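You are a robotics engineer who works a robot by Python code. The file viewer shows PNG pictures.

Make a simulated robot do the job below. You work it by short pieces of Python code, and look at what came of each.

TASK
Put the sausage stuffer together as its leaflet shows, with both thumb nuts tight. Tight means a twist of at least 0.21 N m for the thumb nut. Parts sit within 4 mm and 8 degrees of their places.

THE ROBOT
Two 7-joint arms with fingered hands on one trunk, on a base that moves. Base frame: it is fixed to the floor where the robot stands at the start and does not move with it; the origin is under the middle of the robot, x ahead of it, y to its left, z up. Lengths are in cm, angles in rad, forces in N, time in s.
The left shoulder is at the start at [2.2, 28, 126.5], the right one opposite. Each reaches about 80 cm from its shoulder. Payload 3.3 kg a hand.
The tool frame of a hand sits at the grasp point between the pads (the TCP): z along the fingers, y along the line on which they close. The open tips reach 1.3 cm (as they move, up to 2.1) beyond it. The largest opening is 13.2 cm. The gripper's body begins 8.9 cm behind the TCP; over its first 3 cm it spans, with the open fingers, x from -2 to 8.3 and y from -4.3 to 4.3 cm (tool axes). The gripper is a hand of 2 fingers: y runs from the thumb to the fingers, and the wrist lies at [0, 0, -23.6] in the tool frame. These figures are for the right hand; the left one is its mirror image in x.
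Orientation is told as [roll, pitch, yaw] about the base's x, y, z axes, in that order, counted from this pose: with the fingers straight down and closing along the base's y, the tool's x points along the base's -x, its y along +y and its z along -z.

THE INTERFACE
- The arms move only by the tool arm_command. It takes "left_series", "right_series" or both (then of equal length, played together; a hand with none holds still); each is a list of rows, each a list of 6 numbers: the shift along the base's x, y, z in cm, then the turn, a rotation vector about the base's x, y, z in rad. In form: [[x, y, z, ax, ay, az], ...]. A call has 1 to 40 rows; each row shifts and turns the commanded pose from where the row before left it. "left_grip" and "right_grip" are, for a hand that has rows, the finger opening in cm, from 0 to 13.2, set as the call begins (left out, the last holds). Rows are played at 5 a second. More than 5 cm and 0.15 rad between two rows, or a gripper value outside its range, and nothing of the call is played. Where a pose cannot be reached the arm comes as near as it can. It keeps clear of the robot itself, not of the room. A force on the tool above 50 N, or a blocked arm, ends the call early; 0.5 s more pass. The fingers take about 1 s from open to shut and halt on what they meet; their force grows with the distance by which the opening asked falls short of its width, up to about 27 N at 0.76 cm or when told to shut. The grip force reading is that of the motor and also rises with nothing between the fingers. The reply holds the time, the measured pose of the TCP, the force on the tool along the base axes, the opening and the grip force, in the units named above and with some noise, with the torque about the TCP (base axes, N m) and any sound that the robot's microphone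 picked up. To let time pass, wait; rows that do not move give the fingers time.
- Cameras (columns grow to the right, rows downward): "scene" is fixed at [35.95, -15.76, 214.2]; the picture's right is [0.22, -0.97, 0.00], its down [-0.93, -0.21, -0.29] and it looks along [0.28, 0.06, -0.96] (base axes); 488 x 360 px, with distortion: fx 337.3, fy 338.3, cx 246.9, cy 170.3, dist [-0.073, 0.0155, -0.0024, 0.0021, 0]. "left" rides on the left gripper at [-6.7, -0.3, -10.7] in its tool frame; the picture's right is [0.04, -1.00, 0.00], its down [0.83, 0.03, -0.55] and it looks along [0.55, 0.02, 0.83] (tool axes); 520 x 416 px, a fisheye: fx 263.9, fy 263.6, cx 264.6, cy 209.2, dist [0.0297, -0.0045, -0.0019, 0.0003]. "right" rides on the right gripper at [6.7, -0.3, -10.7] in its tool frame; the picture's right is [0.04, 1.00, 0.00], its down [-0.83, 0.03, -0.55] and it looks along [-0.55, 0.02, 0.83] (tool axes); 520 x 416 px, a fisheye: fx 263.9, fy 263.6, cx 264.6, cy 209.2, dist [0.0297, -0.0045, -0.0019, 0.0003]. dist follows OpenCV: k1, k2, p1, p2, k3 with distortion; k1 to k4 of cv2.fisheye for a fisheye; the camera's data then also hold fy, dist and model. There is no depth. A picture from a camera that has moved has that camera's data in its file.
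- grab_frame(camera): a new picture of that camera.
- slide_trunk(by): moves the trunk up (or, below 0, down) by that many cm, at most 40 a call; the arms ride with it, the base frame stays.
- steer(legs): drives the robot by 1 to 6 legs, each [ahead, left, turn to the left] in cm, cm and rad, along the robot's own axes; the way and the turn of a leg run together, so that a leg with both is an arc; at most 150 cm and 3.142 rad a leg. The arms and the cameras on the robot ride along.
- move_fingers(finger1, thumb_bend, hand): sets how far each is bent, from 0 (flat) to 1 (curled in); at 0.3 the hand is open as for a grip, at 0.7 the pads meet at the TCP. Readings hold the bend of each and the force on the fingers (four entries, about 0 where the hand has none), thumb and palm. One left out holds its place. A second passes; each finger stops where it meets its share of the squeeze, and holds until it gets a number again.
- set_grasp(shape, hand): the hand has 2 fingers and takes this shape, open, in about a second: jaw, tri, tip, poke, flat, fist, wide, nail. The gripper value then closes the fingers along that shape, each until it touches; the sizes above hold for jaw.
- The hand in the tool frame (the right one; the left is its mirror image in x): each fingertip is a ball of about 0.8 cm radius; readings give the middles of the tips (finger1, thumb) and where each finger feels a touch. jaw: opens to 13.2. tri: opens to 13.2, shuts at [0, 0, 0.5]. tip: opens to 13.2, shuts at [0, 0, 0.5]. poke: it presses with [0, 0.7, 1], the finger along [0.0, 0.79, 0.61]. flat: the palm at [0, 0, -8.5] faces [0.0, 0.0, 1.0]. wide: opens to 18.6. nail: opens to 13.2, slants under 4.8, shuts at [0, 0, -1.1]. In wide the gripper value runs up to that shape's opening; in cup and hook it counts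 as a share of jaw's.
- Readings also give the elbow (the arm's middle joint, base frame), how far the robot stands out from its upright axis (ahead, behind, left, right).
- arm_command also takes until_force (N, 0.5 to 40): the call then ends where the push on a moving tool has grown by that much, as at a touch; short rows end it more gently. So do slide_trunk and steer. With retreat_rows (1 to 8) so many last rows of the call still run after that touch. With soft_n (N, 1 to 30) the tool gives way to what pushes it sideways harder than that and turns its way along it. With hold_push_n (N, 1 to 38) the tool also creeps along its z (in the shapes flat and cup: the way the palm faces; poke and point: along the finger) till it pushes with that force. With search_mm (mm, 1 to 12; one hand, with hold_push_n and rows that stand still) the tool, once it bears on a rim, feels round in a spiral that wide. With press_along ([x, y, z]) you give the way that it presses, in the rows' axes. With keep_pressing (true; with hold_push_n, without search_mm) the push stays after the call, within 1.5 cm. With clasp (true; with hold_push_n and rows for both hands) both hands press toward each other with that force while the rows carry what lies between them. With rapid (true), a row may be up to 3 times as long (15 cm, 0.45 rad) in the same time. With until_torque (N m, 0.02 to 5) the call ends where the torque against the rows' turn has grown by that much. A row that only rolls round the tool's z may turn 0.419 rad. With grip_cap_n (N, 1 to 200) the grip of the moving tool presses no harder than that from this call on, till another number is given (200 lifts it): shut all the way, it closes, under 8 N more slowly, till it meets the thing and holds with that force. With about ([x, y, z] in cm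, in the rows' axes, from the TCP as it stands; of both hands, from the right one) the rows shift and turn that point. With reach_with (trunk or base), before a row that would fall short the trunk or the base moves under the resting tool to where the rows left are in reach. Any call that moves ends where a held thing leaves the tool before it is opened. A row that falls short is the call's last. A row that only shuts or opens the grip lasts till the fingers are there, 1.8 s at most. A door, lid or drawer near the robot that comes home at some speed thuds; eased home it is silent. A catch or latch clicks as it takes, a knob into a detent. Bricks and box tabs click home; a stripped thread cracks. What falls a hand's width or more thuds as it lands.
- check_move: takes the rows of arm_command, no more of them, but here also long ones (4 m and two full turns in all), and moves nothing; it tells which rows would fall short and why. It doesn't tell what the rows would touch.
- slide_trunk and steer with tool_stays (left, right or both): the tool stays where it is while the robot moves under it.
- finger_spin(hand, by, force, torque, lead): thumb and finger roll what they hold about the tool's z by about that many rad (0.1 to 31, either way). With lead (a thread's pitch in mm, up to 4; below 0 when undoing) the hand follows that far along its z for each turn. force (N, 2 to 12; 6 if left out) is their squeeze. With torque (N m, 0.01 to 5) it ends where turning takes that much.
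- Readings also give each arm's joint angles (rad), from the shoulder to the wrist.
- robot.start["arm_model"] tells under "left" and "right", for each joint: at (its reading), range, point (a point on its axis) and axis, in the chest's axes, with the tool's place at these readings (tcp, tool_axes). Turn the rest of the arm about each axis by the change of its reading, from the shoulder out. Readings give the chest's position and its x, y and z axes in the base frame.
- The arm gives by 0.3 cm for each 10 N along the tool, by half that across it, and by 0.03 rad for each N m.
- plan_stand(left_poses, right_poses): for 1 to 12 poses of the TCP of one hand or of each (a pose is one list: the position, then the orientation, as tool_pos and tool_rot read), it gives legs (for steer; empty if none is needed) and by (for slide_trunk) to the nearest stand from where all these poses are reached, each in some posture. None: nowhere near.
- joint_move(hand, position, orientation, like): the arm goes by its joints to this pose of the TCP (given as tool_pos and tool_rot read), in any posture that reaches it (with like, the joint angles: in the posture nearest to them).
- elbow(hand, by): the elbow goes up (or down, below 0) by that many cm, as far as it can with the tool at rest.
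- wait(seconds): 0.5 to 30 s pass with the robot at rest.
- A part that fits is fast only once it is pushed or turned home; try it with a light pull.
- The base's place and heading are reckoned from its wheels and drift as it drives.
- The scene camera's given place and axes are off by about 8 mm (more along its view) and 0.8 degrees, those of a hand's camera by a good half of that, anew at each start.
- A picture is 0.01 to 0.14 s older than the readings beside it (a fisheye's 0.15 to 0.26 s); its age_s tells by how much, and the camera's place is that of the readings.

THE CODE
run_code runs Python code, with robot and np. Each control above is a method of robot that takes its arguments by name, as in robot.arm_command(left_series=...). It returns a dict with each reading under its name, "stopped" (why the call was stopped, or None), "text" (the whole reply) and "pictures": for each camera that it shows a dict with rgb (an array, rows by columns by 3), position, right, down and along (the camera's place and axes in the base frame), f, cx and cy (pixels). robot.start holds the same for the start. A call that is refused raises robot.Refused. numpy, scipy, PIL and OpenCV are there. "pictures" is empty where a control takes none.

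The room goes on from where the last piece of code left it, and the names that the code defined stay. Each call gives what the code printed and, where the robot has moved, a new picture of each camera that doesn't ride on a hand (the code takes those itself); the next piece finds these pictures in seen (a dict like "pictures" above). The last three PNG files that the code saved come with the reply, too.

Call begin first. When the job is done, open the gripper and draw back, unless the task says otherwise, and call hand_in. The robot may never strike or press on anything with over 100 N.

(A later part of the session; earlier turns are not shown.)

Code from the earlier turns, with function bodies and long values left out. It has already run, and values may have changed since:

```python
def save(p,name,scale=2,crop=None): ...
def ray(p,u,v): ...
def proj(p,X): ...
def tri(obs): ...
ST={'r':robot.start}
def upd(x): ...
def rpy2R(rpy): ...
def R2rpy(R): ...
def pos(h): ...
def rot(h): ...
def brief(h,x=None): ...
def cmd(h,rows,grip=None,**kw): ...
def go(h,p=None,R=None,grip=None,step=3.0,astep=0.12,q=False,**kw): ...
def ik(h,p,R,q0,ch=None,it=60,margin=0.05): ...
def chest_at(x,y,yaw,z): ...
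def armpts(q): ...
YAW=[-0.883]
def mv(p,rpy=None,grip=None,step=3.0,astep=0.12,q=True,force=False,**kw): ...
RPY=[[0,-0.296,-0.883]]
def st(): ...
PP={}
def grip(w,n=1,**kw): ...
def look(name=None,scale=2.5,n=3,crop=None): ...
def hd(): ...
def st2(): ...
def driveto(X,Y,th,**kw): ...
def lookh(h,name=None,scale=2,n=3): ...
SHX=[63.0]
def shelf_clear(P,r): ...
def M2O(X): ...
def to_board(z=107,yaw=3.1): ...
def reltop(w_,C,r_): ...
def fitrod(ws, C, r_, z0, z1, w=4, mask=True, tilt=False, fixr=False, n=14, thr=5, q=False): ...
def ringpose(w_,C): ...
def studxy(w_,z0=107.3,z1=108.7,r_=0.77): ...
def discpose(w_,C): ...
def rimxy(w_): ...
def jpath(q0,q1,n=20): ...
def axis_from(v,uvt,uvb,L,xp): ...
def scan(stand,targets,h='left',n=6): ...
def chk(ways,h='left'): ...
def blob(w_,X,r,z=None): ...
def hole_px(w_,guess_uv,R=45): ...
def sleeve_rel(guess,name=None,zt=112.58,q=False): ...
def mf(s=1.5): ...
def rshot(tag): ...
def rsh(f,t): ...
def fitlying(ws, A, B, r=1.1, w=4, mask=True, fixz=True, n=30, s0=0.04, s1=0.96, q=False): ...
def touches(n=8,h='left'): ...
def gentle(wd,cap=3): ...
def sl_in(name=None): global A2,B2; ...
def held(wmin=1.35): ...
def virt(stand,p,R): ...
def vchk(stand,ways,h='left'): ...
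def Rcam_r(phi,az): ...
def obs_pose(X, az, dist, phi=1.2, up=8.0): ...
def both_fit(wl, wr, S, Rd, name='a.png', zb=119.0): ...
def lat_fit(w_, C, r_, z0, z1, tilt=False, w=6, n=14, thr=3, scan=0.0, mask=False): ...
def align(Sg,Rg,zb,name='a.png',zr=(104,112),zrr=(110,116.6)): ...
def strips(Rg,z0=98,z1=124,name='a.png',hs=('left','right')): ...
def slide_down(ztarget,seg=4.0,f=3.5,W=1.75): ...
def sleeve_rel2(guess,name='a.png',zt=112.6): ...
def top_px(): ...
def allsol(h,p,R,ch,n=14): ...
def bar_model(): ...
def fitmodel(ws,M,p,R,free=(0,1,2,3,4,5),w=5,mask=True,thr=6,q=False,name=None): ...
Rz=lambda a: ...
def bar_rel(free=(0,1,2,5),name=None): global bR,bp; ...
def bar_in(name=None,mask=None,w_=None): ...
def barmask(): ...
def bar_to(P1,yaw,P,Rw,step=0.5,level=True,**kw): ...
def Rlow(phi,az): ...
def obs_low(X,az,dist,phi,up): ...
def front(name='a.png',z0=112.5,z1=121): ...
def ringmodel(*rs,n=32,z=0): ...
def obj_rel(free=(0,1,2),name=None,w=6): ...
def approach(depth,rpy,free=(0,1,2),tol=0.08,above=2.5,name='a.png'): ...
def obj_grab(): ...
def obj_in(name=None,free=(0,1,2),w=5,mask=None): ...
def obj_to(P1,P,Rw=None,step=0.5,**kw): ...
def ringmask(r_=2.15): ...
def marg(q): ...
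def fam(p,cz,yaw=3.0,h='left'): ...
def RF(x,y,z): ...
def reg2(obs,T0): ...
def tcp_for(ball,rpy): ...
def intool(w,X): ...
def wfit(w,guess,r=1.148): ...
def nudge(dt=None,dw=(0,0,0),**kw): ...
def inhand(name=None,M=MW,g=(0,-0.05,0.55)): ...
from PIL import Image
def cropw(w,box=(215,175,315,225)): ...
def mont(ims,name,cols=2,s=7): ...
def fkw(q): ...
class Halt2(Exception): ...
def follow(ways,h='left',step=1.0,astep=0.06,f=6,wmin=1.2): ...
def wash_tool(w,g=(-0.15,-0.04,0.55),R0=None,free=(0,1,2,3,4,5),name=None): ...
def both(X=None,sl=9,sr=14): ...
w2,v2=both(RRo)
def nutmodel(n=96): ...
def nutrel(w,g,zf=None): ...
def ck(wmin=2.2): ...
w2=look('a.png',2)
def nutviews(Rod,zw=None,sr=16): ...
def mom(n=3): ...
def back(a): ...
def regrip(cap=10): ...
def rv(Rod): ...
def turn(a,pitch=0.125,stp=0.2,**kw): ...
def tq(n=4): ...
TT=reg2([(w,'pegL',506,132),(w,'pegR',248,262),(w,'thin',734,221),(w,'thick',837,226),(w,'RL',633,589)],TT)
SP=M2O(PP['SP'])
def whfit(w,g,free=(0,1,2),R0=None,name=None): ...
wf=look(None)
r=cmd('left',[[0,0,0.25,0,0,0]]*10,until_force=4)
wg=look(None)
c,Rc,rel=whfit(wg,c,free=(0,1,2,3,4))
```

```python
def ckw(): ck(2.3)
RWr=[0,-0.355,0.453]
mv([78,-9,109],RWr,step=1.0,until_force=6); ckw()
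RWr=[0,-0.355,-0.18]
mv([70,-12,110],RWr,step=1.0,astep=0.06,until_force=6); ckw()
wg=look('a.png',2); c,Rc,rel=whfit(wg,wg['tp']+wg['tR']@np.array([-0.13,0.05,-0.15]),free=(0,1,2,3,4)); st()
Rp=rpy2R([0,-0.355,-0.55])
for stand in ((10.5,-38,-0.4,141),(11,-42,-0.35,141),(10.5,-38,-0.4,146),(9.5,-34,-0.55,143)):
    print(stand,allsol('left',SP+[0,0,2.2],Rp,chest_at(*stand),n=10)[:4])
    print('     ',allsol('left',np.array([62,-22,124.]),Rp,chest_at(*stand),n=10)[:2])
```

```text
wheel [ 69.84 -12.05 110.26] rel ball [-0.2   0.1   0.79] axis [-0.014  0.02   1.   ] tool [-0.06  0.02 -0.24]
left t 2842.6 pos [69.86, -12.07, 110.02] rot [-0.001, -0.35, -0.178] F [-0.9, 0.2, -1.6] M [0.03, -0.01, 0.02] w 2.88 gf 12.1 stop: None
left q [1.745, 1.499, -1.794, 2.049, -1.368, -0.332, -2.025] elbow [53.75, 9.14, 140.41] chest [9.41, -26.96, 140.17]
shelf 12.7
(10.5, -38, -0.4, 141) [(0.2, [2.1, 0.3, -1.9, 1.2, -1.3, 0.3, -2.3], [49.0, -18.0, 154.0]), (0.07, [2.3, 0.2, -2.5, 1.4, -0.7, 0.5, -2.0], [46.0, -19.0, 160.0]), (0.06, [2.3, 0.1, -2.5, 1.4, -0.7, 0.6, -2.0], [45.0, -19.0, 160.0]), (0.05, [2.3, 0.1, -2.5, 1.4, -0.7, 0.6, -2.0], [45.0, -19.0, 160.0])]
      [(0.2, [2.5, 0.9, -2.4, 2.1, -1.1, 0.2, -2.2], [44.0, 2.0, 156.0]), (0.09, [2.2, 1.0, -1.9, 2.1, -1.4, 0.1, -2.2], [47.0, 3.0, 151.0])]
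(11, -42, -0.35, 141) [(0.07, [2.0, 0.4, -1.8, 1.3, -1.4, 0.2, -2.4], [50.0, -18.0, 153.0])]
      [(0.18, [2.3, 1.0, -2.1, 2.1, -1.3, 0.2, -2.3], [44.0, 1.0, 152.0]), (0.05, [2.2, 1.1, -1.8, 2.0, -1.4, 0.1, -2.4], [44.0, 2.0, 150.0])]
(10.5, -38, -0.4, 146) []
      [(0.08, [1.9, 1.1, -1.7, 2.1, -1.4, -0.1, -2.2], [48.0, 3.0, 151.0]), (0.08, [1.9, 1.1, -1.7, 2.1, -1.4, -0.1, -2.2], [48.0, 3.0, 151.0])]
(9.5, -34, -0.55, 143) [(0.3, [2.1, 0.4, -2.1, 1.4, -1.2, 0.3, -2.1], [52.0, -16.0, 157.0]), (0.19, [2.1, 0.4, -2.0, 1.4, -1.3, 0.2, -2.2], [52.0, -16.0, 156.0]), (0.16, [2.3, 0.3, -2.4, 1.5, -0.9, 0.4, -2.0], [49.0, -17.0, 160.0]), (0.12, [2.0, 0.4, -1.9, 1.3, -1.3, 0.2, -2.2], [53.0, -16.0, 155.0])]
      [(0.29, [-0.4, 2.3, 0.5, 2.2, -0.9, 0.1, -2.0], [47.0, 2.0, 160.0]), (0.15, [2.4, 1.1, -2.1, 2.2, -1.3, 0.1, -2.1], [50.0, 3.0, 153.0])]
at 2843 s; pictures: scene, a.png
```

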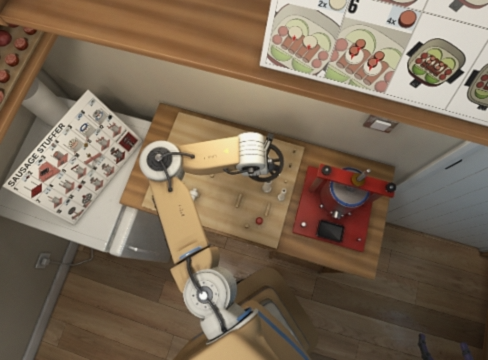

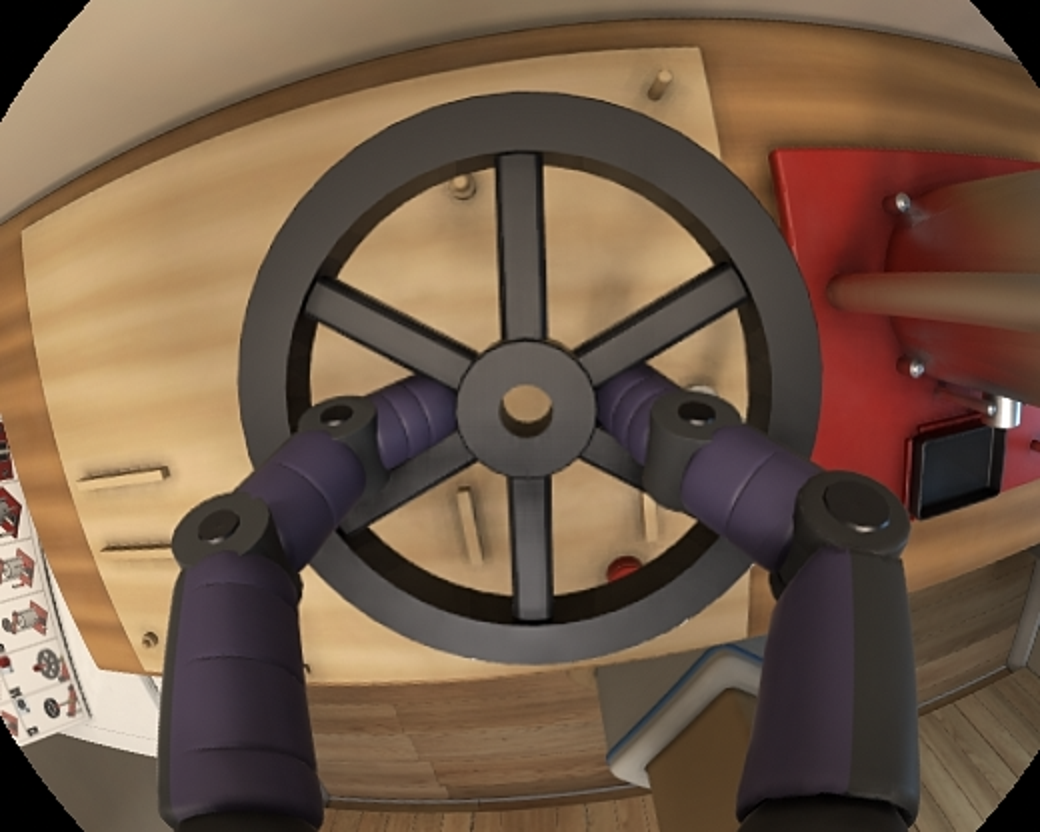

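```python
driveto(9.8,-36,-0.47,until_force=10); ckw()
e=R2rpy(rot('left')); YAW[0]=e[2]; RPY[0]=[e[0],e[1],YAW[0]]
wg=look('a.png',2); st2()
RWp=[0.0,-0.355,-0.55]; Rp=rpy2R(RWp)
chk([([65,-18,113],Rp),([65.5,-21,122],Rp),([66,-30,127.6],Rp),(SP+[0,0,2.3],Rp),(SP+[0,0,-1],Rp)])
```

```text
drive None [9.77, -35.83, -0.48]
left t 2848.1 pos [63.55, -4.42, 110.11] rot [0.001, -0.353, 0.113] F [-0.4, 0.2, -1.6] M [-0.02, 0.02, 0.03] w 2.88 gf 12.6 stop: None
left q [1.745, 1.497, -1.794, 2.047, -1.368, -0.332, -2.025] elbow [42.13, 10.99, 140.54] chest [9.91, -36.08, 140.16]
right t 2848.1 pos [41.04, -72.81, 114.02] rot [-0.004, -0.901, 0.292] F [0.1, 1.3, -0.6] M [-0.02, 0.01, -0.04] w 10.03 gf 0.1 stop: None
right q [0.689, 0.925, -0.688, 2.129, -0.953, -0.422, -0.127] elbow [0.37, -87.7, 126.83] chest [9.91, -36.08, 140.16]
every row is in reach
at 2848 s; pictures: scene, a.png
```

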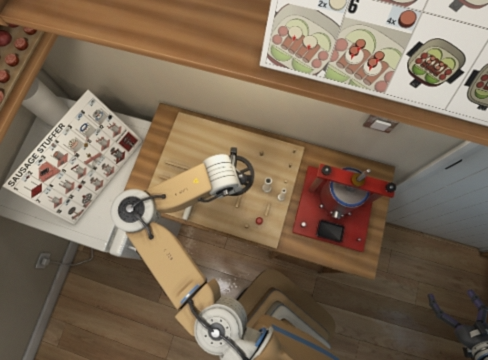

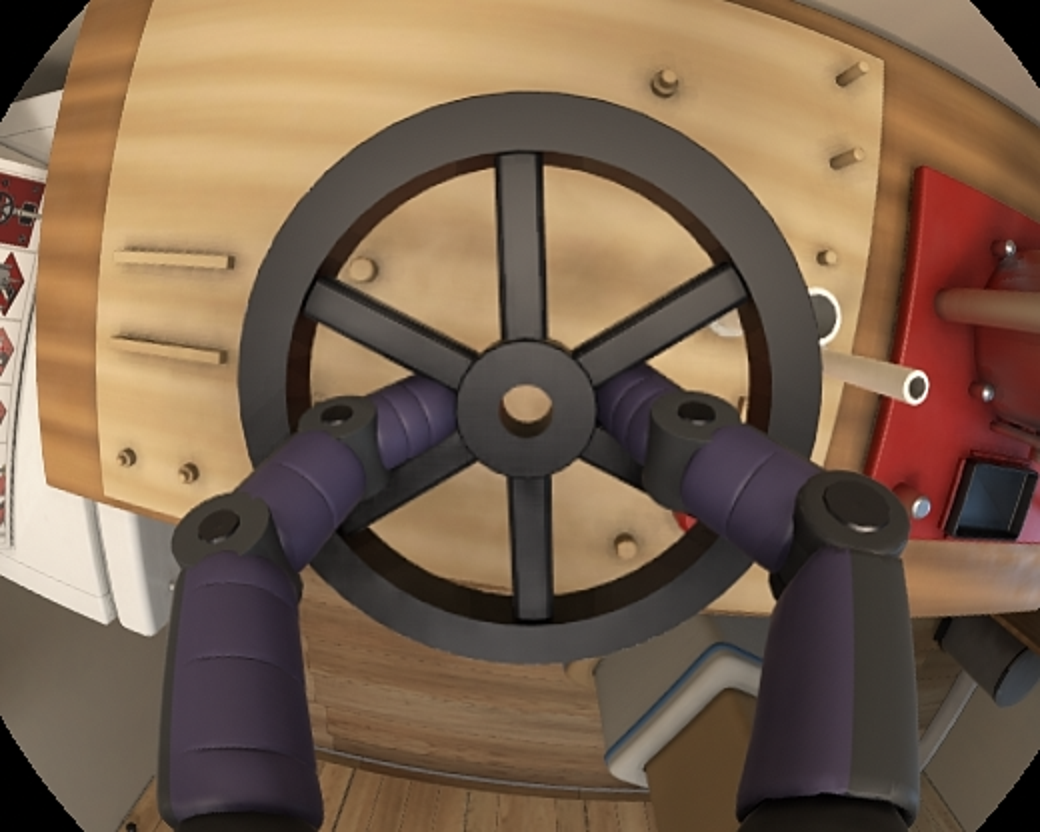

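```python
mv([65,-17,113],RWp,step=1.0,astep=0.06,until_force=6); ckw()
mv([65.5,-21,122],RWp,step=1.0,until_force=6); ckw()
mv([66,-30,127.7],RWp,step=1.0,until_force=6); ckw()
w1=look('a.png',2); c,Rc,rel=whfit(w1,w1['tp']+w1['tR']@np.array([-0.1,0.04,-0.2]),free=(0,1,2,3,4)); st()
P,R=obs_low(SP,0.85,30,1.0,0.0); P2,R2=obs_low(SP,0.85,40,1.0,0.0)
print(P); chk([(P2,R2),(P,R)],'right')
```

```text
wheel [ 66.05 -30.17 127.99] rel ball [-0.11  0.06  0.67] axis [-0.037  0.041  0.998] tool [-0.11 -0.06 -0.09]
left t 2865.7 pos [66.02, -30.08, 127.86] rot [-0.005, -0.355, -0.554] F [-0.4, -0.6, -2.1] M [0.03, 0.0, 0.02] w 2.87 gf 11.4 stop: None
left q [2.307, 0.714, -2.04, 1.744, -1.286, 0.258, -2.21] elbow [48.69, -5.34, 155.38] chest [9.95, -36.24, 140.22]
shelf 1.9
[ 56.944 -53.752 125.107]
every row is in reach
at 2866 s; pictures: scene, a.png
```

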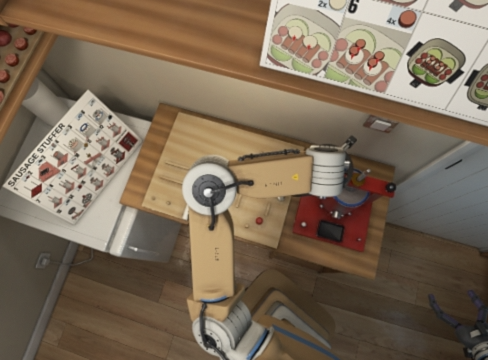

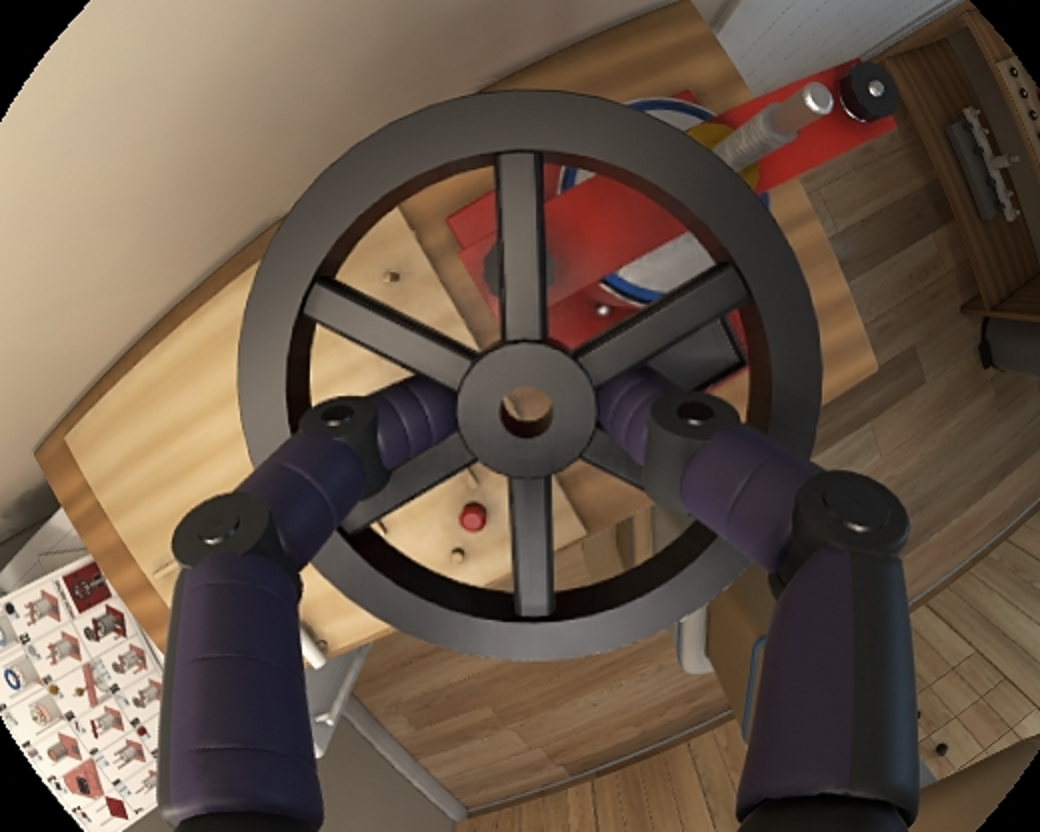

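```python
TT=reg2([(w1,'SP',819,98),(w1,'RR',877,89),(w1,'pNL',603,311)],TT); SP=M2O(PP['SP']); print(SP)
go('right',P2,R2); go('right',P,R,until_force=8)
v1=lookh('right','a.png',2)
w1=look(None); c,Rc,rel=whfit(w1,c,free=(0,1,2,3,4))
q=np.array(ST['r']['left_joint angles'])
for ln in (0.355,0.30,0.25):
    for z in (127.5,125):
        qq,e,Pp=ik('left',np.array([SP[0],SP[1],z]),rpy2R([0,-ln,-0.55]),q)
        A=armpts(qq); print(ln,z,qq.round(2),Pp[3:6].round(1).tolist(), [round(float(shelf_clear(Pp[i],0)),1) for i in (3,4,5)])
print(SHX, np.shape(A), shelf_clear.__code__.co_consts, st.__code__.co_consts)
```

```text
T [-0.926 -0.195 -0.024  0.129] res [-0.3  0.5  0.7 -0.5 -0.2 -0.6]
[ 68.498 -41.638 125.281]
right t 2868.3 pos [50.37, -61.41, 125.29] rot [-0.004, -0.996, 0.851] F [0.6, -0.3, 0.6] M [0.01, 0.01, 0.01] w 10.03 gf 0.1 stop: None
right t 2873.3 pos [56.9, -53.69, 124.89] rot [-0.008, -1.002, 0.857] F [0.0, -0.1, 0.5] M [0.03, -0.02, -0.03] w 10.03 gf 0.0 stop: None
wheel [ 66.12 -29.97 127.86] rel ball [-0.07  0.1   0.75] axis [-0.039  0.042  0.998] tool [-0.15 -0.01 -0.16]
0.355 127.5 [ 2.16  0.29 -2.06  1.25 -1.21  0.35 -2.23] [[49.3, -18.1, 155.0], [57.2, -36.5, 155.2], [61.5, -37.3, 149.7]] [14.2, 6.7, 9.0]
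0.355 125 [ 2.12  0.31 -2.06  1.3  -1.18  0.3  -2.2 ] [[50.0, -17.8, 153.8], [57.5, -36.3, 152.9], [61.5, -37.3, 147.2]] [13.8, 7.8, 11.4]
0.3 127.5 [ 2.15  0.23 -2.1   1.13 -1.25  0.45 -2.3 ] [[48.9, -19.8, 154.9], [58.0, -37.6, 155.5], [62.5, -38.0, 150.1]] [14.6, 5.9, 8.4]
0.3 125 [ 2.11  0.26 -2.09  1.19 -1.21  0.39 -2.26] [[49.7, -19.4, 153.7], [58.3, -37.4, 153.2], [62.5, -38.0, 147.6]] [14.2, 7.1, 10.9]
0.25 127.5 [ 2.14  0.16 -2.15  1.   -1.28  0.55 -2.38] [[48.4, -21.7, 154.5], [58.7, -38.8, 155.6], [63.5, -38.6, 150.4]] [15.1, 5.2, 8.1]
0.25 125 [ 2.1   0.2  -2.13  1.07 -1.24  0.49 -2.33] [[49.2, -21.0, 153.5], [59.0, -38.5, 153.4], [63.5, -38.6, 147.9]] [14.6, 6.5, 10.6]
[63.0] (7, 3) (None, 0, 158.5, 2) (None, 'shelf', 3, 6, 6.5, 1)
at 2874 s; pictures: scene, a.png
```

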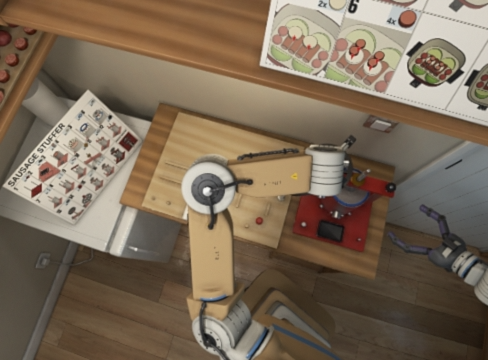

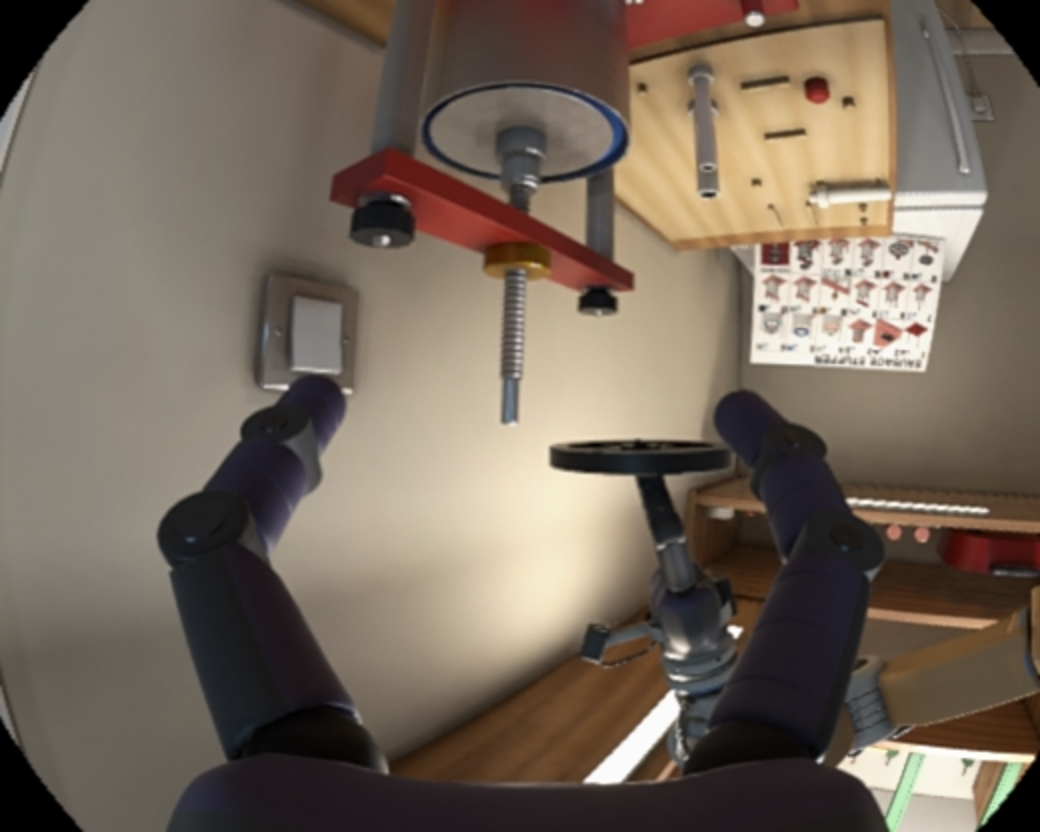

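```python
mv([66.3,-31.5,127.1],RWp,step=0.7,until_force=5); ckw()
upd(robot.elbow(hand='left',by=-1.5)); st()
mv([67.6,-37.5,127.1],RWp,step=0.8,until_force=4); ckw()
w2=look('a.png',2); c,Rc,rel=whfit(w2,w2['tp']+w2['tR']@np.array([-0.13,-0.02,-0.15]),free=(0,1,2,3,4)); st()
v2=lookh('right',None); save(v2,'b.png',8,crop=(195,180,355,260))
```

```text
left t 2876.8 pos [66.34, -31.61, 127.03] rot [0.0, -0.347, -0.546] F [0.1, -0.6, -1.7] M [-0.02, -0.01, 0.0] w 2.87 gf 12.2 stop: None
left q [2.229, 0.672, -1.951, 1.693, -1.34, 0.225, -2.203] elbow [49.51, -6.97, 154.18] chest [10.23, -36.14, 139.94]
shelf 1.5
Traceback (most recent call last):
  File "code320", line 3, in <module>
    mv([67.6,-37.5,127.1],RWp,step=0.8,until_force=4); ckw()
    ~~^^^^^^^^^^^^^^^^^^^^^^^^^^^^^^^^^^^^^^^^^^^^^^^
  File "code21", line 40, in mv
    if c_<1.0 and not force: raise Halt(f'elbow near the shelf {c_:.1f}')
                             ^^^^^^^^^^^^^^^^^^^^^^^^^^^^^^^^^^^^^^^^^^^^
Halt: elbow near the shelf 0.9
at 2880 s; pictures: scene
```

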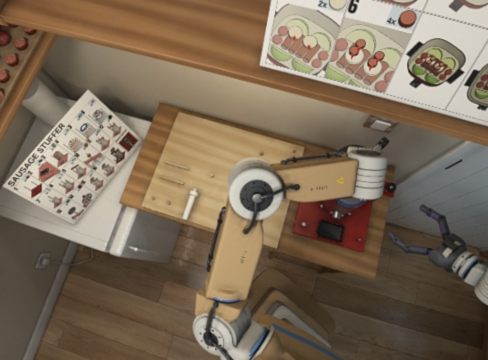

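```python
st()
w2=look('a.png',2); c,Rc,rel=whfit(w2,w2['tp']+w2['tR']@np.array([-0.13,-0.02,-0.15]),free=(0,1,2,3,4))
v2=lookh('right',None); save(v2,'b.png',8,crop=(195,180,355,260))
save(seen['scene'],'c.png',7,crop=(300,100,440,220))
```

```text
left t 2880.2 pos [67.68, -37.47, 127.19] rot [0.001, -0.354, -0.556] F [-0.1, -0.8, -1.0] M [0.02, 0.0, 0.01] w 2.68 gf 12.1 stop: None
left q [2.217, 0.463, -2.044, 1.491, -1.227, 0.295, -2.192] elbow [49.34, -13.17, 155.43] chest [10.13, -36.27, 140.06]
shelf 0.9
wheel [ 67.63 -37.51 127.19] rel ball [-0.06  0.15  0.6 ] axis [-0.07   0.083  0.994] tool [-0.09  0.05 -0.03]
at 2881 s; pictures: scene, a.png, b.png, c.png
```

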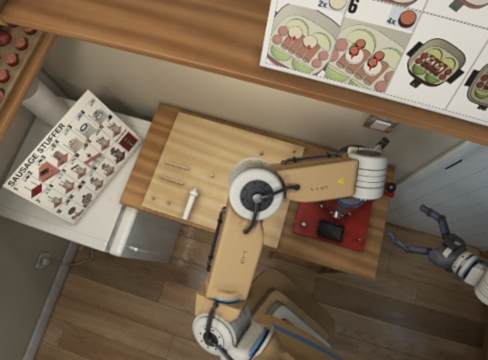

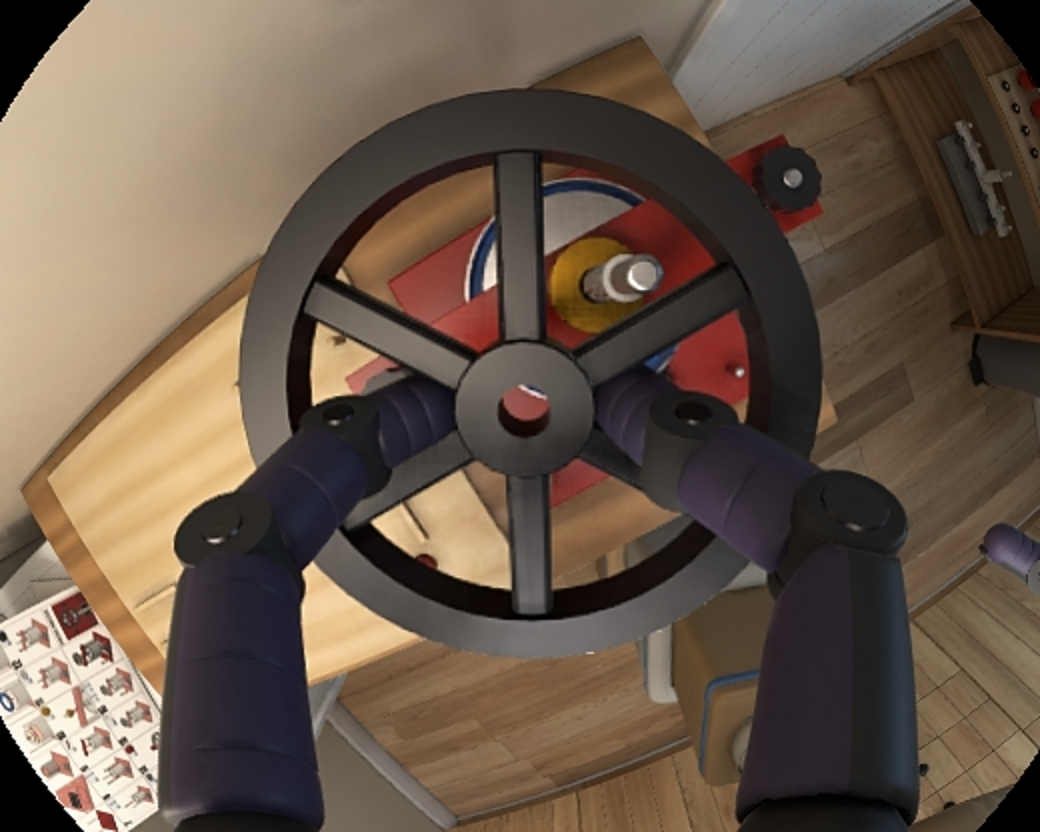

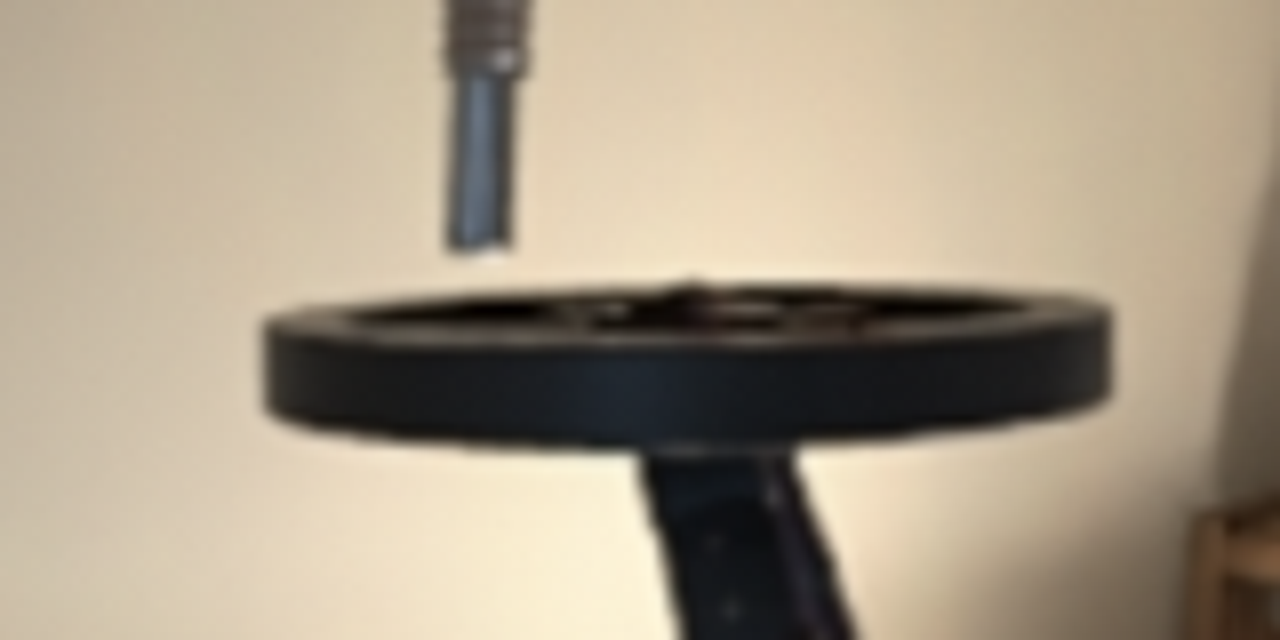

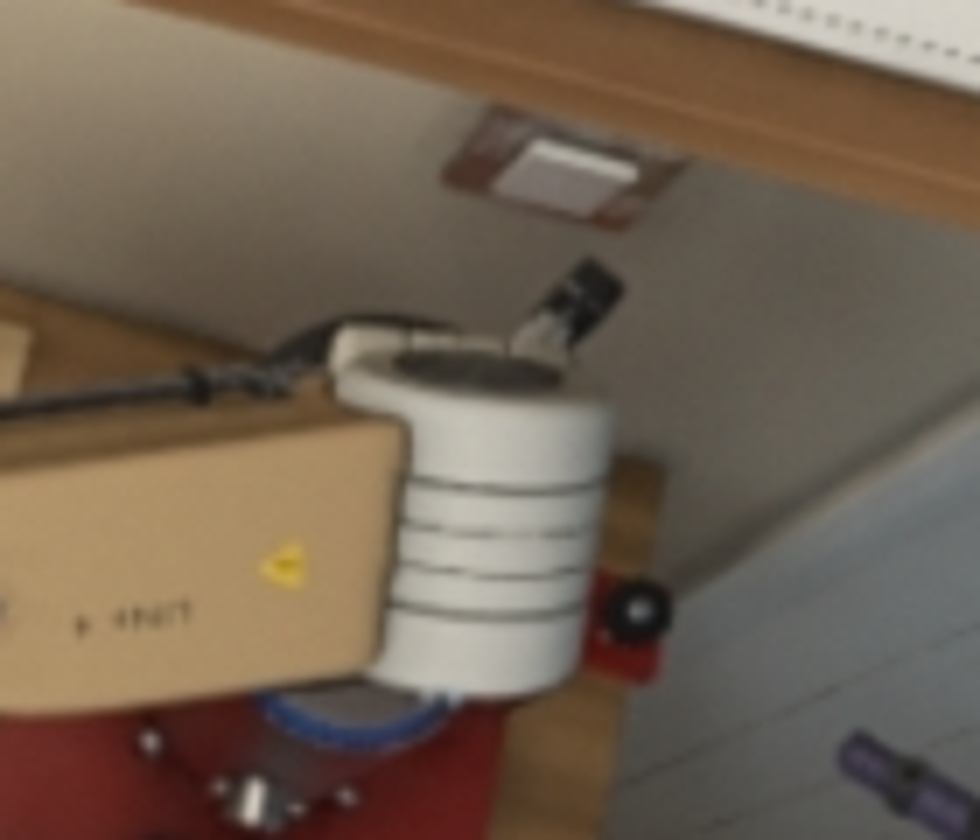

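```python
import inspect
print(pos('left'), R2rpy(rot('left')))
wl=lookh('left','wl.png',2)
wr=lookh('right','wr.png',2)
```

```text
[ 67.54 -37.49 127.13] [ 0.001 -0.355 -0.555]
at 2882 s; pictures: scene, wl.png, wr.png
```

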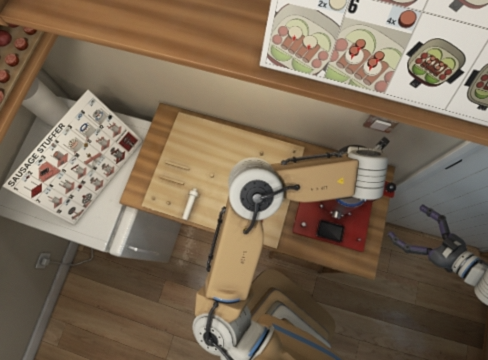

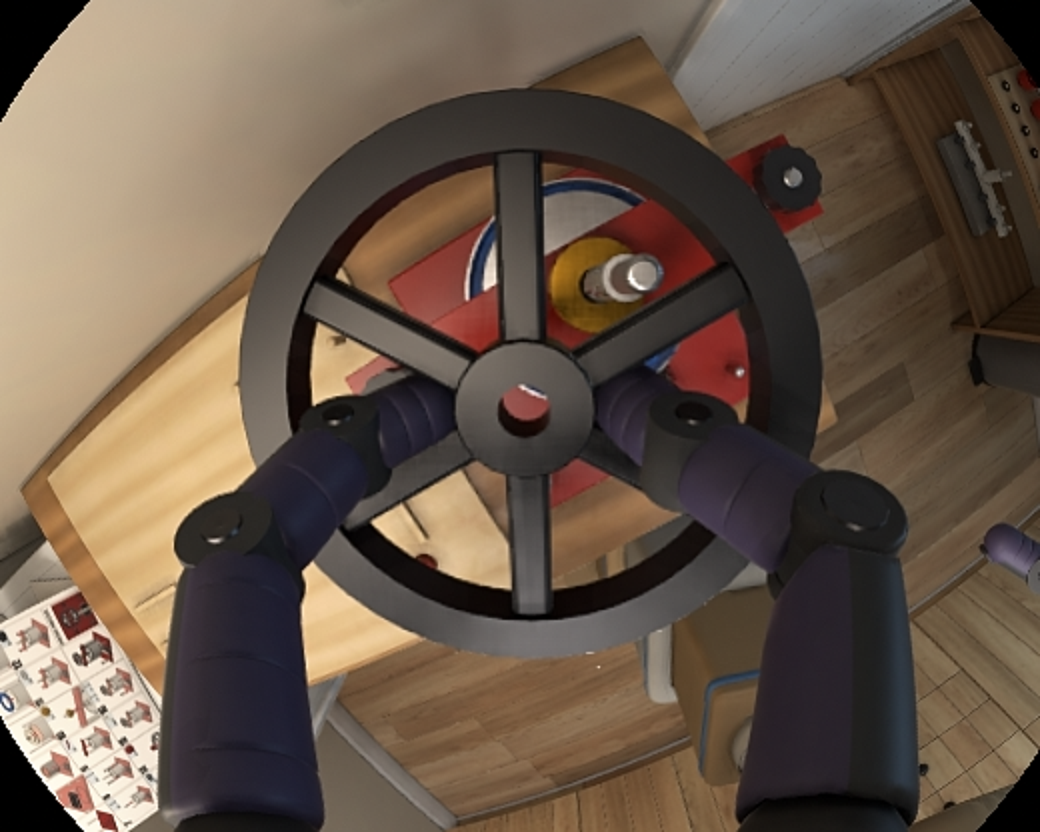

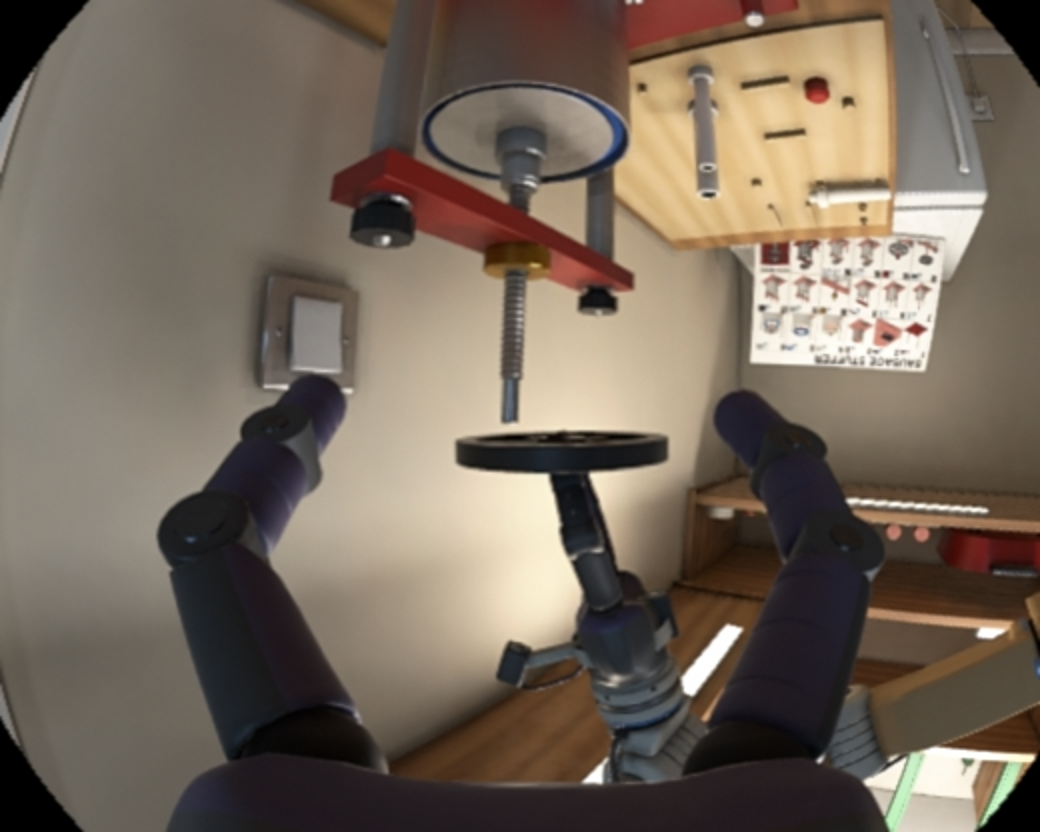

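```python
g=wl['tp']+wl['tR']@np.array([-0.1,0,-0.1])
c,Rw,rb=whfit(wl,g,free=(0,1,2,3,4),name='f.png')
print(tri([(wl,641/2,272/2),(wr,510/2,421/2)]))
print(ST['r']['text'])
```

```text
wheel [ 67.62 -37.49 127.2 ] rel ball [-0.06  0.15  0.61] axis [-0.069  0.082  0.994] tool [-0.09  0.04 -0.04]
(array([ 68.48, -41.41, 125.34]), [0.15, 0.15])
t: 2882.3
left_tool_pos: [67.54, -37.49, 127.13]
left_tool_rot: [0.001, -0.355, -0.555]
left_ft_force: [0.6, -0.6, -1.0]
left_mean force: [-0.46, 0.21, -1.15]
left_moment: [0.01, -0.04, 0.02]
left_width: 2.68
left_grasp_force: 11.9
left_shape: jaw
left_bend: [0.62, 0.62]
left_finger forces: [17.4, 0.1, 0.0, 0.0, 16.7, 0.0]
left_fingertips: [[-0.04, 2.14, 0.48], [-0.05, -2.15, 0.44]]
left_touch: [[0.09, 1.86, 0.48], [0.0, -1.87, 0.34]]
left_joint angles: [2.215, 0.463, -2.044, 1.491, -1.225, 0.293, -2.192]
left_elbow: [49.34, -13.17, 155.43]
right_tool_pos: [56.87, -53.73, 124.9]
right_tool_rot: [-0.008, -1.002, 0.857]
right_ft_force: [0.2, 0.6, 0.3]
right_mean force: [0.16, 0.03, 0.09]
right_moment: [0.0, -0.02, -0.01]
right_width: 10.03
right_grasp_force: 0.0
right_shape: jaw
right_bend: [0.4, 0.41]
right_finger forces: [0.1, 0.0, 0.0, 0.1, 0.0, 0.0]
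right_fingertips: [[-0.01, 5.85, 0.63], [-0.01, -5.91, 0.46]]
right_joint angles: [1.29, 0.215, -0.923, 1.321, -1.107, -0.056, -0.459]
right_elbow: [21.52, -78.62, 133.76]
trunk travel left (down, up): [-68.3, 7.7]
robot x, y, heading: [9.77, -35.81, -0.48]
stands out: [56.9, 30.4, 46.3, 39.4]
chest position: [10.13, -36.26, 140.06]
chest axes: [[0.8863, -0.463, -0.0055], [0.463, 0.8863, -0.0006], [0.0052, -0.002, 1.0]]
stops so far: 1
at 2882 s; pictures: f.png
```

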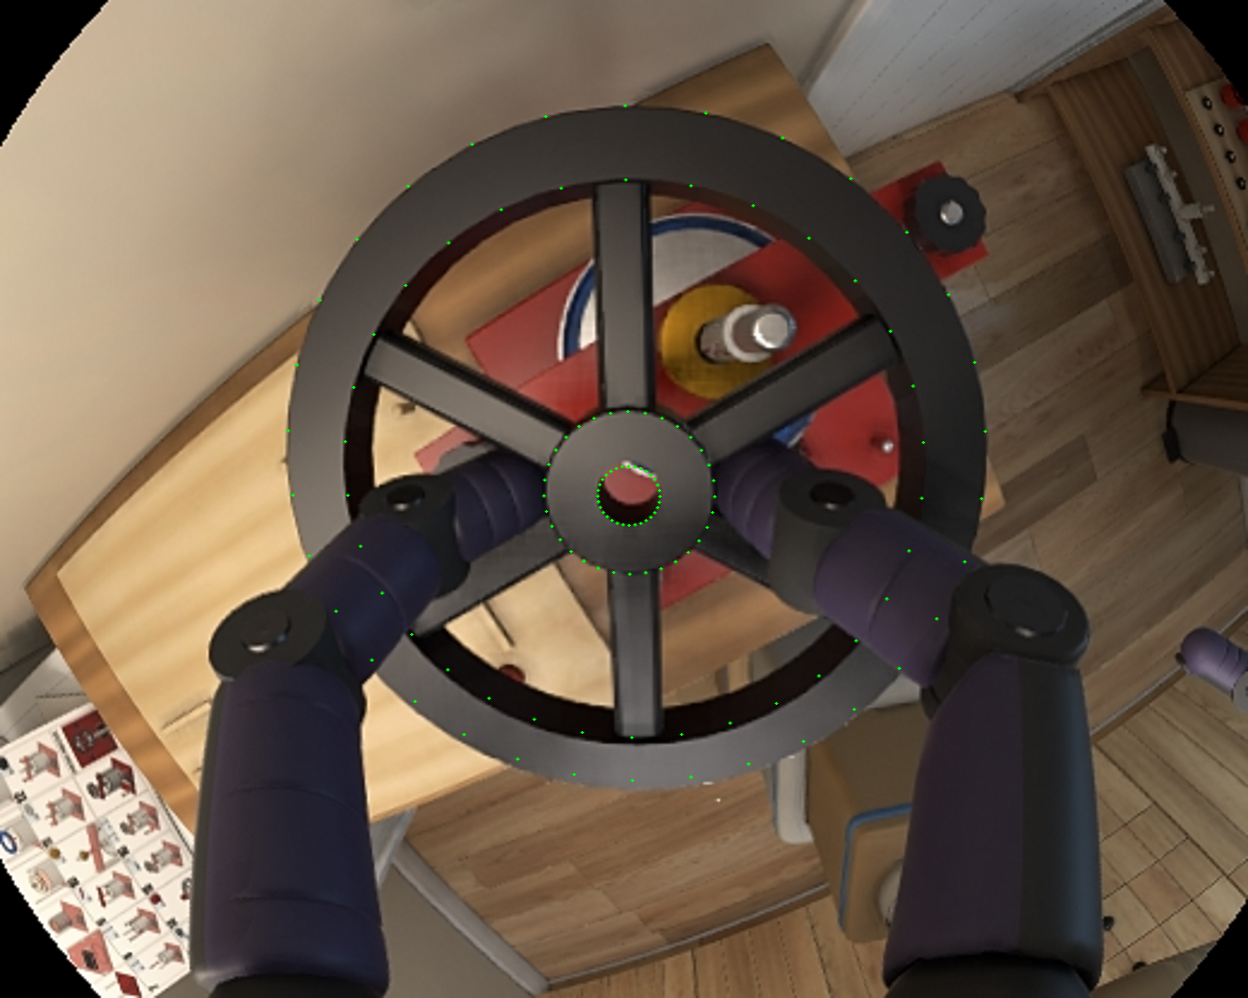

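```python
th=np.linspace(0,2*np.pi,90)
def circ(c,R,r,dz=0): return c+ (np.c_[r*np.cos(th),r*np.sin(th),dz+0*th])@R.T
def ov(w,Ps,name,box,s):
    im=Image.fromarray(np.asarray(w['rgb']).astype(np.uint8)).crop(box); im=im.resize((im.width*s,im.height*s),Image.BICUBIC)
    from PIL import ImageDraw
    d=ImageDraw.Draw(im); cols=['lime','red','cyan','yellow','magenta','orange']
    for k,P_ in enumerate(Ps):
        uv=np.array(proj(w,np.array(P_).reshape(-1,3))).reshape(-1,2)
        for u,v in uv:
            x=(u-box[0]+0.5)*s-0.5;y=(v-box[1]+0.5)*s-0.5
            d.ellipse([x-1,y-1,x+1,y+1],fill=cols[k%6])
    im.save(name)
sp=np.array([68.48,-41.41,125.34])
ov(wr,[circ(c,Rw,6.62),circ(c,Rw,6.62,-1.55),[sp+np.array([0,0,-k]) for k in np.arange(0,9,0.25)]],'o.png',(215,150,345,245),9)
```

```text
at 2882 s; pictures: o.png
```

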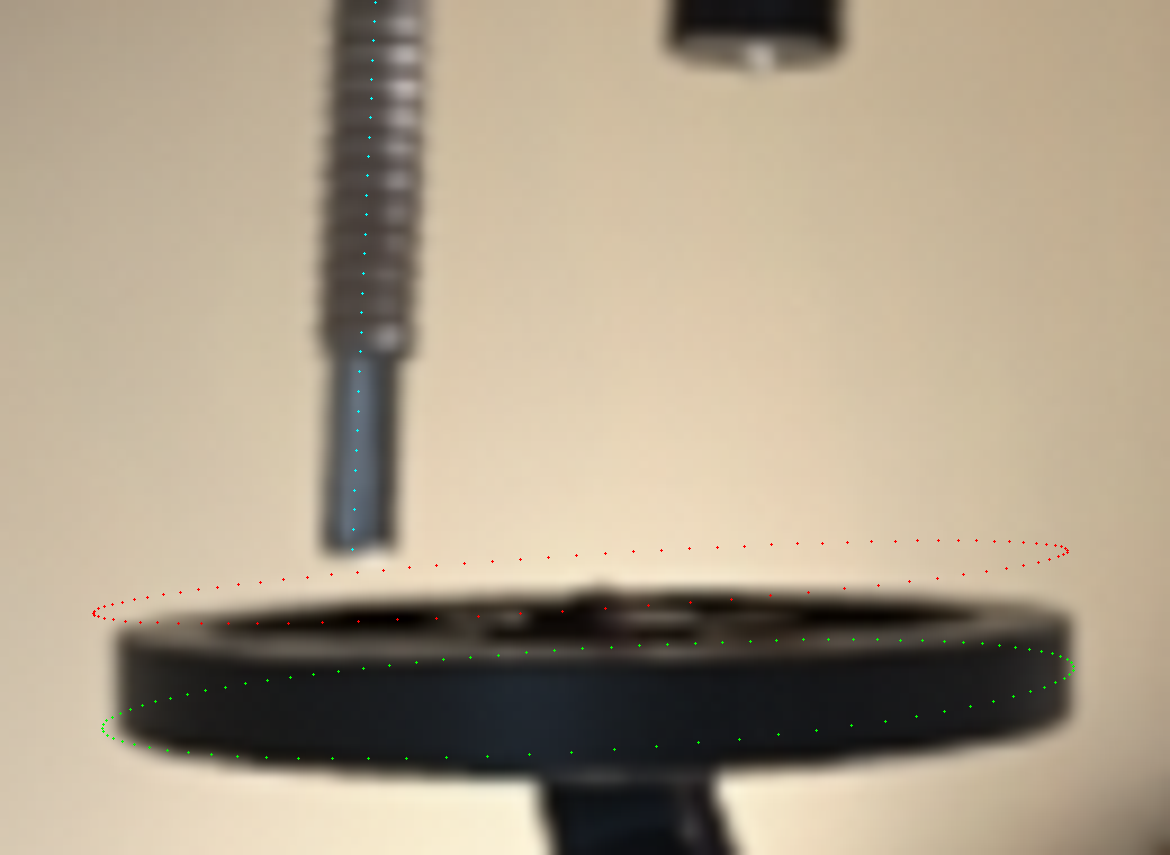

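```python
def onplane(w,u,v,c,n):
    o,d=ray(w,u,v); t=((c-o)@n)/(d@n); return o+t*d
n_=np.array([-0.031,0.048,1]); c_=c+np.array([0,0,0.2])
pts=[(517,155),(531,610),(735,283),(345,515),(313,295)]
Q_=[onplane(wl,u/2,v/2,c_,n_) for u,v in pts]
for q_ in Q_: print(q_.round(2), np.arctan2(*(q_-c_)[[1,0]]).round(3))
print('crossbar az',-1.636)
# bore centre (top) in tool frame
cb=onplane(wl,524/2,411/2,c_,n_); print(cb, intool(wl,cb))
Rn=rpy2R([0,-0.305,-0.56])
tb=intool(wl,cb)
tgt=np.array([68.48,-41.41,cb[2]+0.1])
pn=tgt-Rn@tb
print(pn, chk([(pn,Rn)],'left'))
```

```text
[ 72.01 -40.32 127.67] -0.574
[ 63.48 -34.9  127.14] 2.583
[ 67.54 -42.61 127.64] -1.587
[ 67.92 -32.69 127.17] 1.509
[ 72.21 -35.29 127.43] 0.447
crossbar az -1.636
[ 67.673 -37.552 127.4  ] [-0.23   0.017 -0.203]
every row is in reach
[ 68.336 -41.34  127.238] None
at 2882 s; pictures: scene
```

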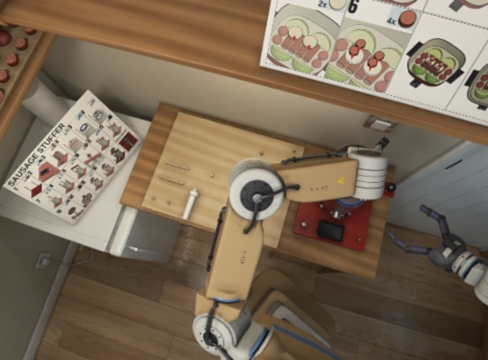

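```python
Rn=rpy2R([0,-0.305,-0.578])
pn=tgt-Rn@tb
p0=pos('left')
pm=(p0+pn)/2; 
follow([(pm,rpy2R([0,-0.33,-0.566])),(pn,Rn)],'left',step=0.5,astep=0.02,f=4,wmin=2.3)
cmd('left',[[0]*6]*2)
brief('left'); print(ST['r']['left_elbow'])
wl=lookh('left',None); wr=lookh('right',None)
save(wl,'a.png',7,crop=(200,150,330,260)); save(wr,'b.png',8,crop=(190,160,320,255))
```

```text
left t 2885.9 pos [68.39, -41.24, 127.16] rot [0.007, -0.305, -0.581] F [-0.2, 0.1, -1.1] M [0.02, 0.01, -0.01] w 2.71 gf 12.0 stop: None
[48.63, -19.04, 155.02]
at 2887 s; pictures: scene, a.png, b.png
```

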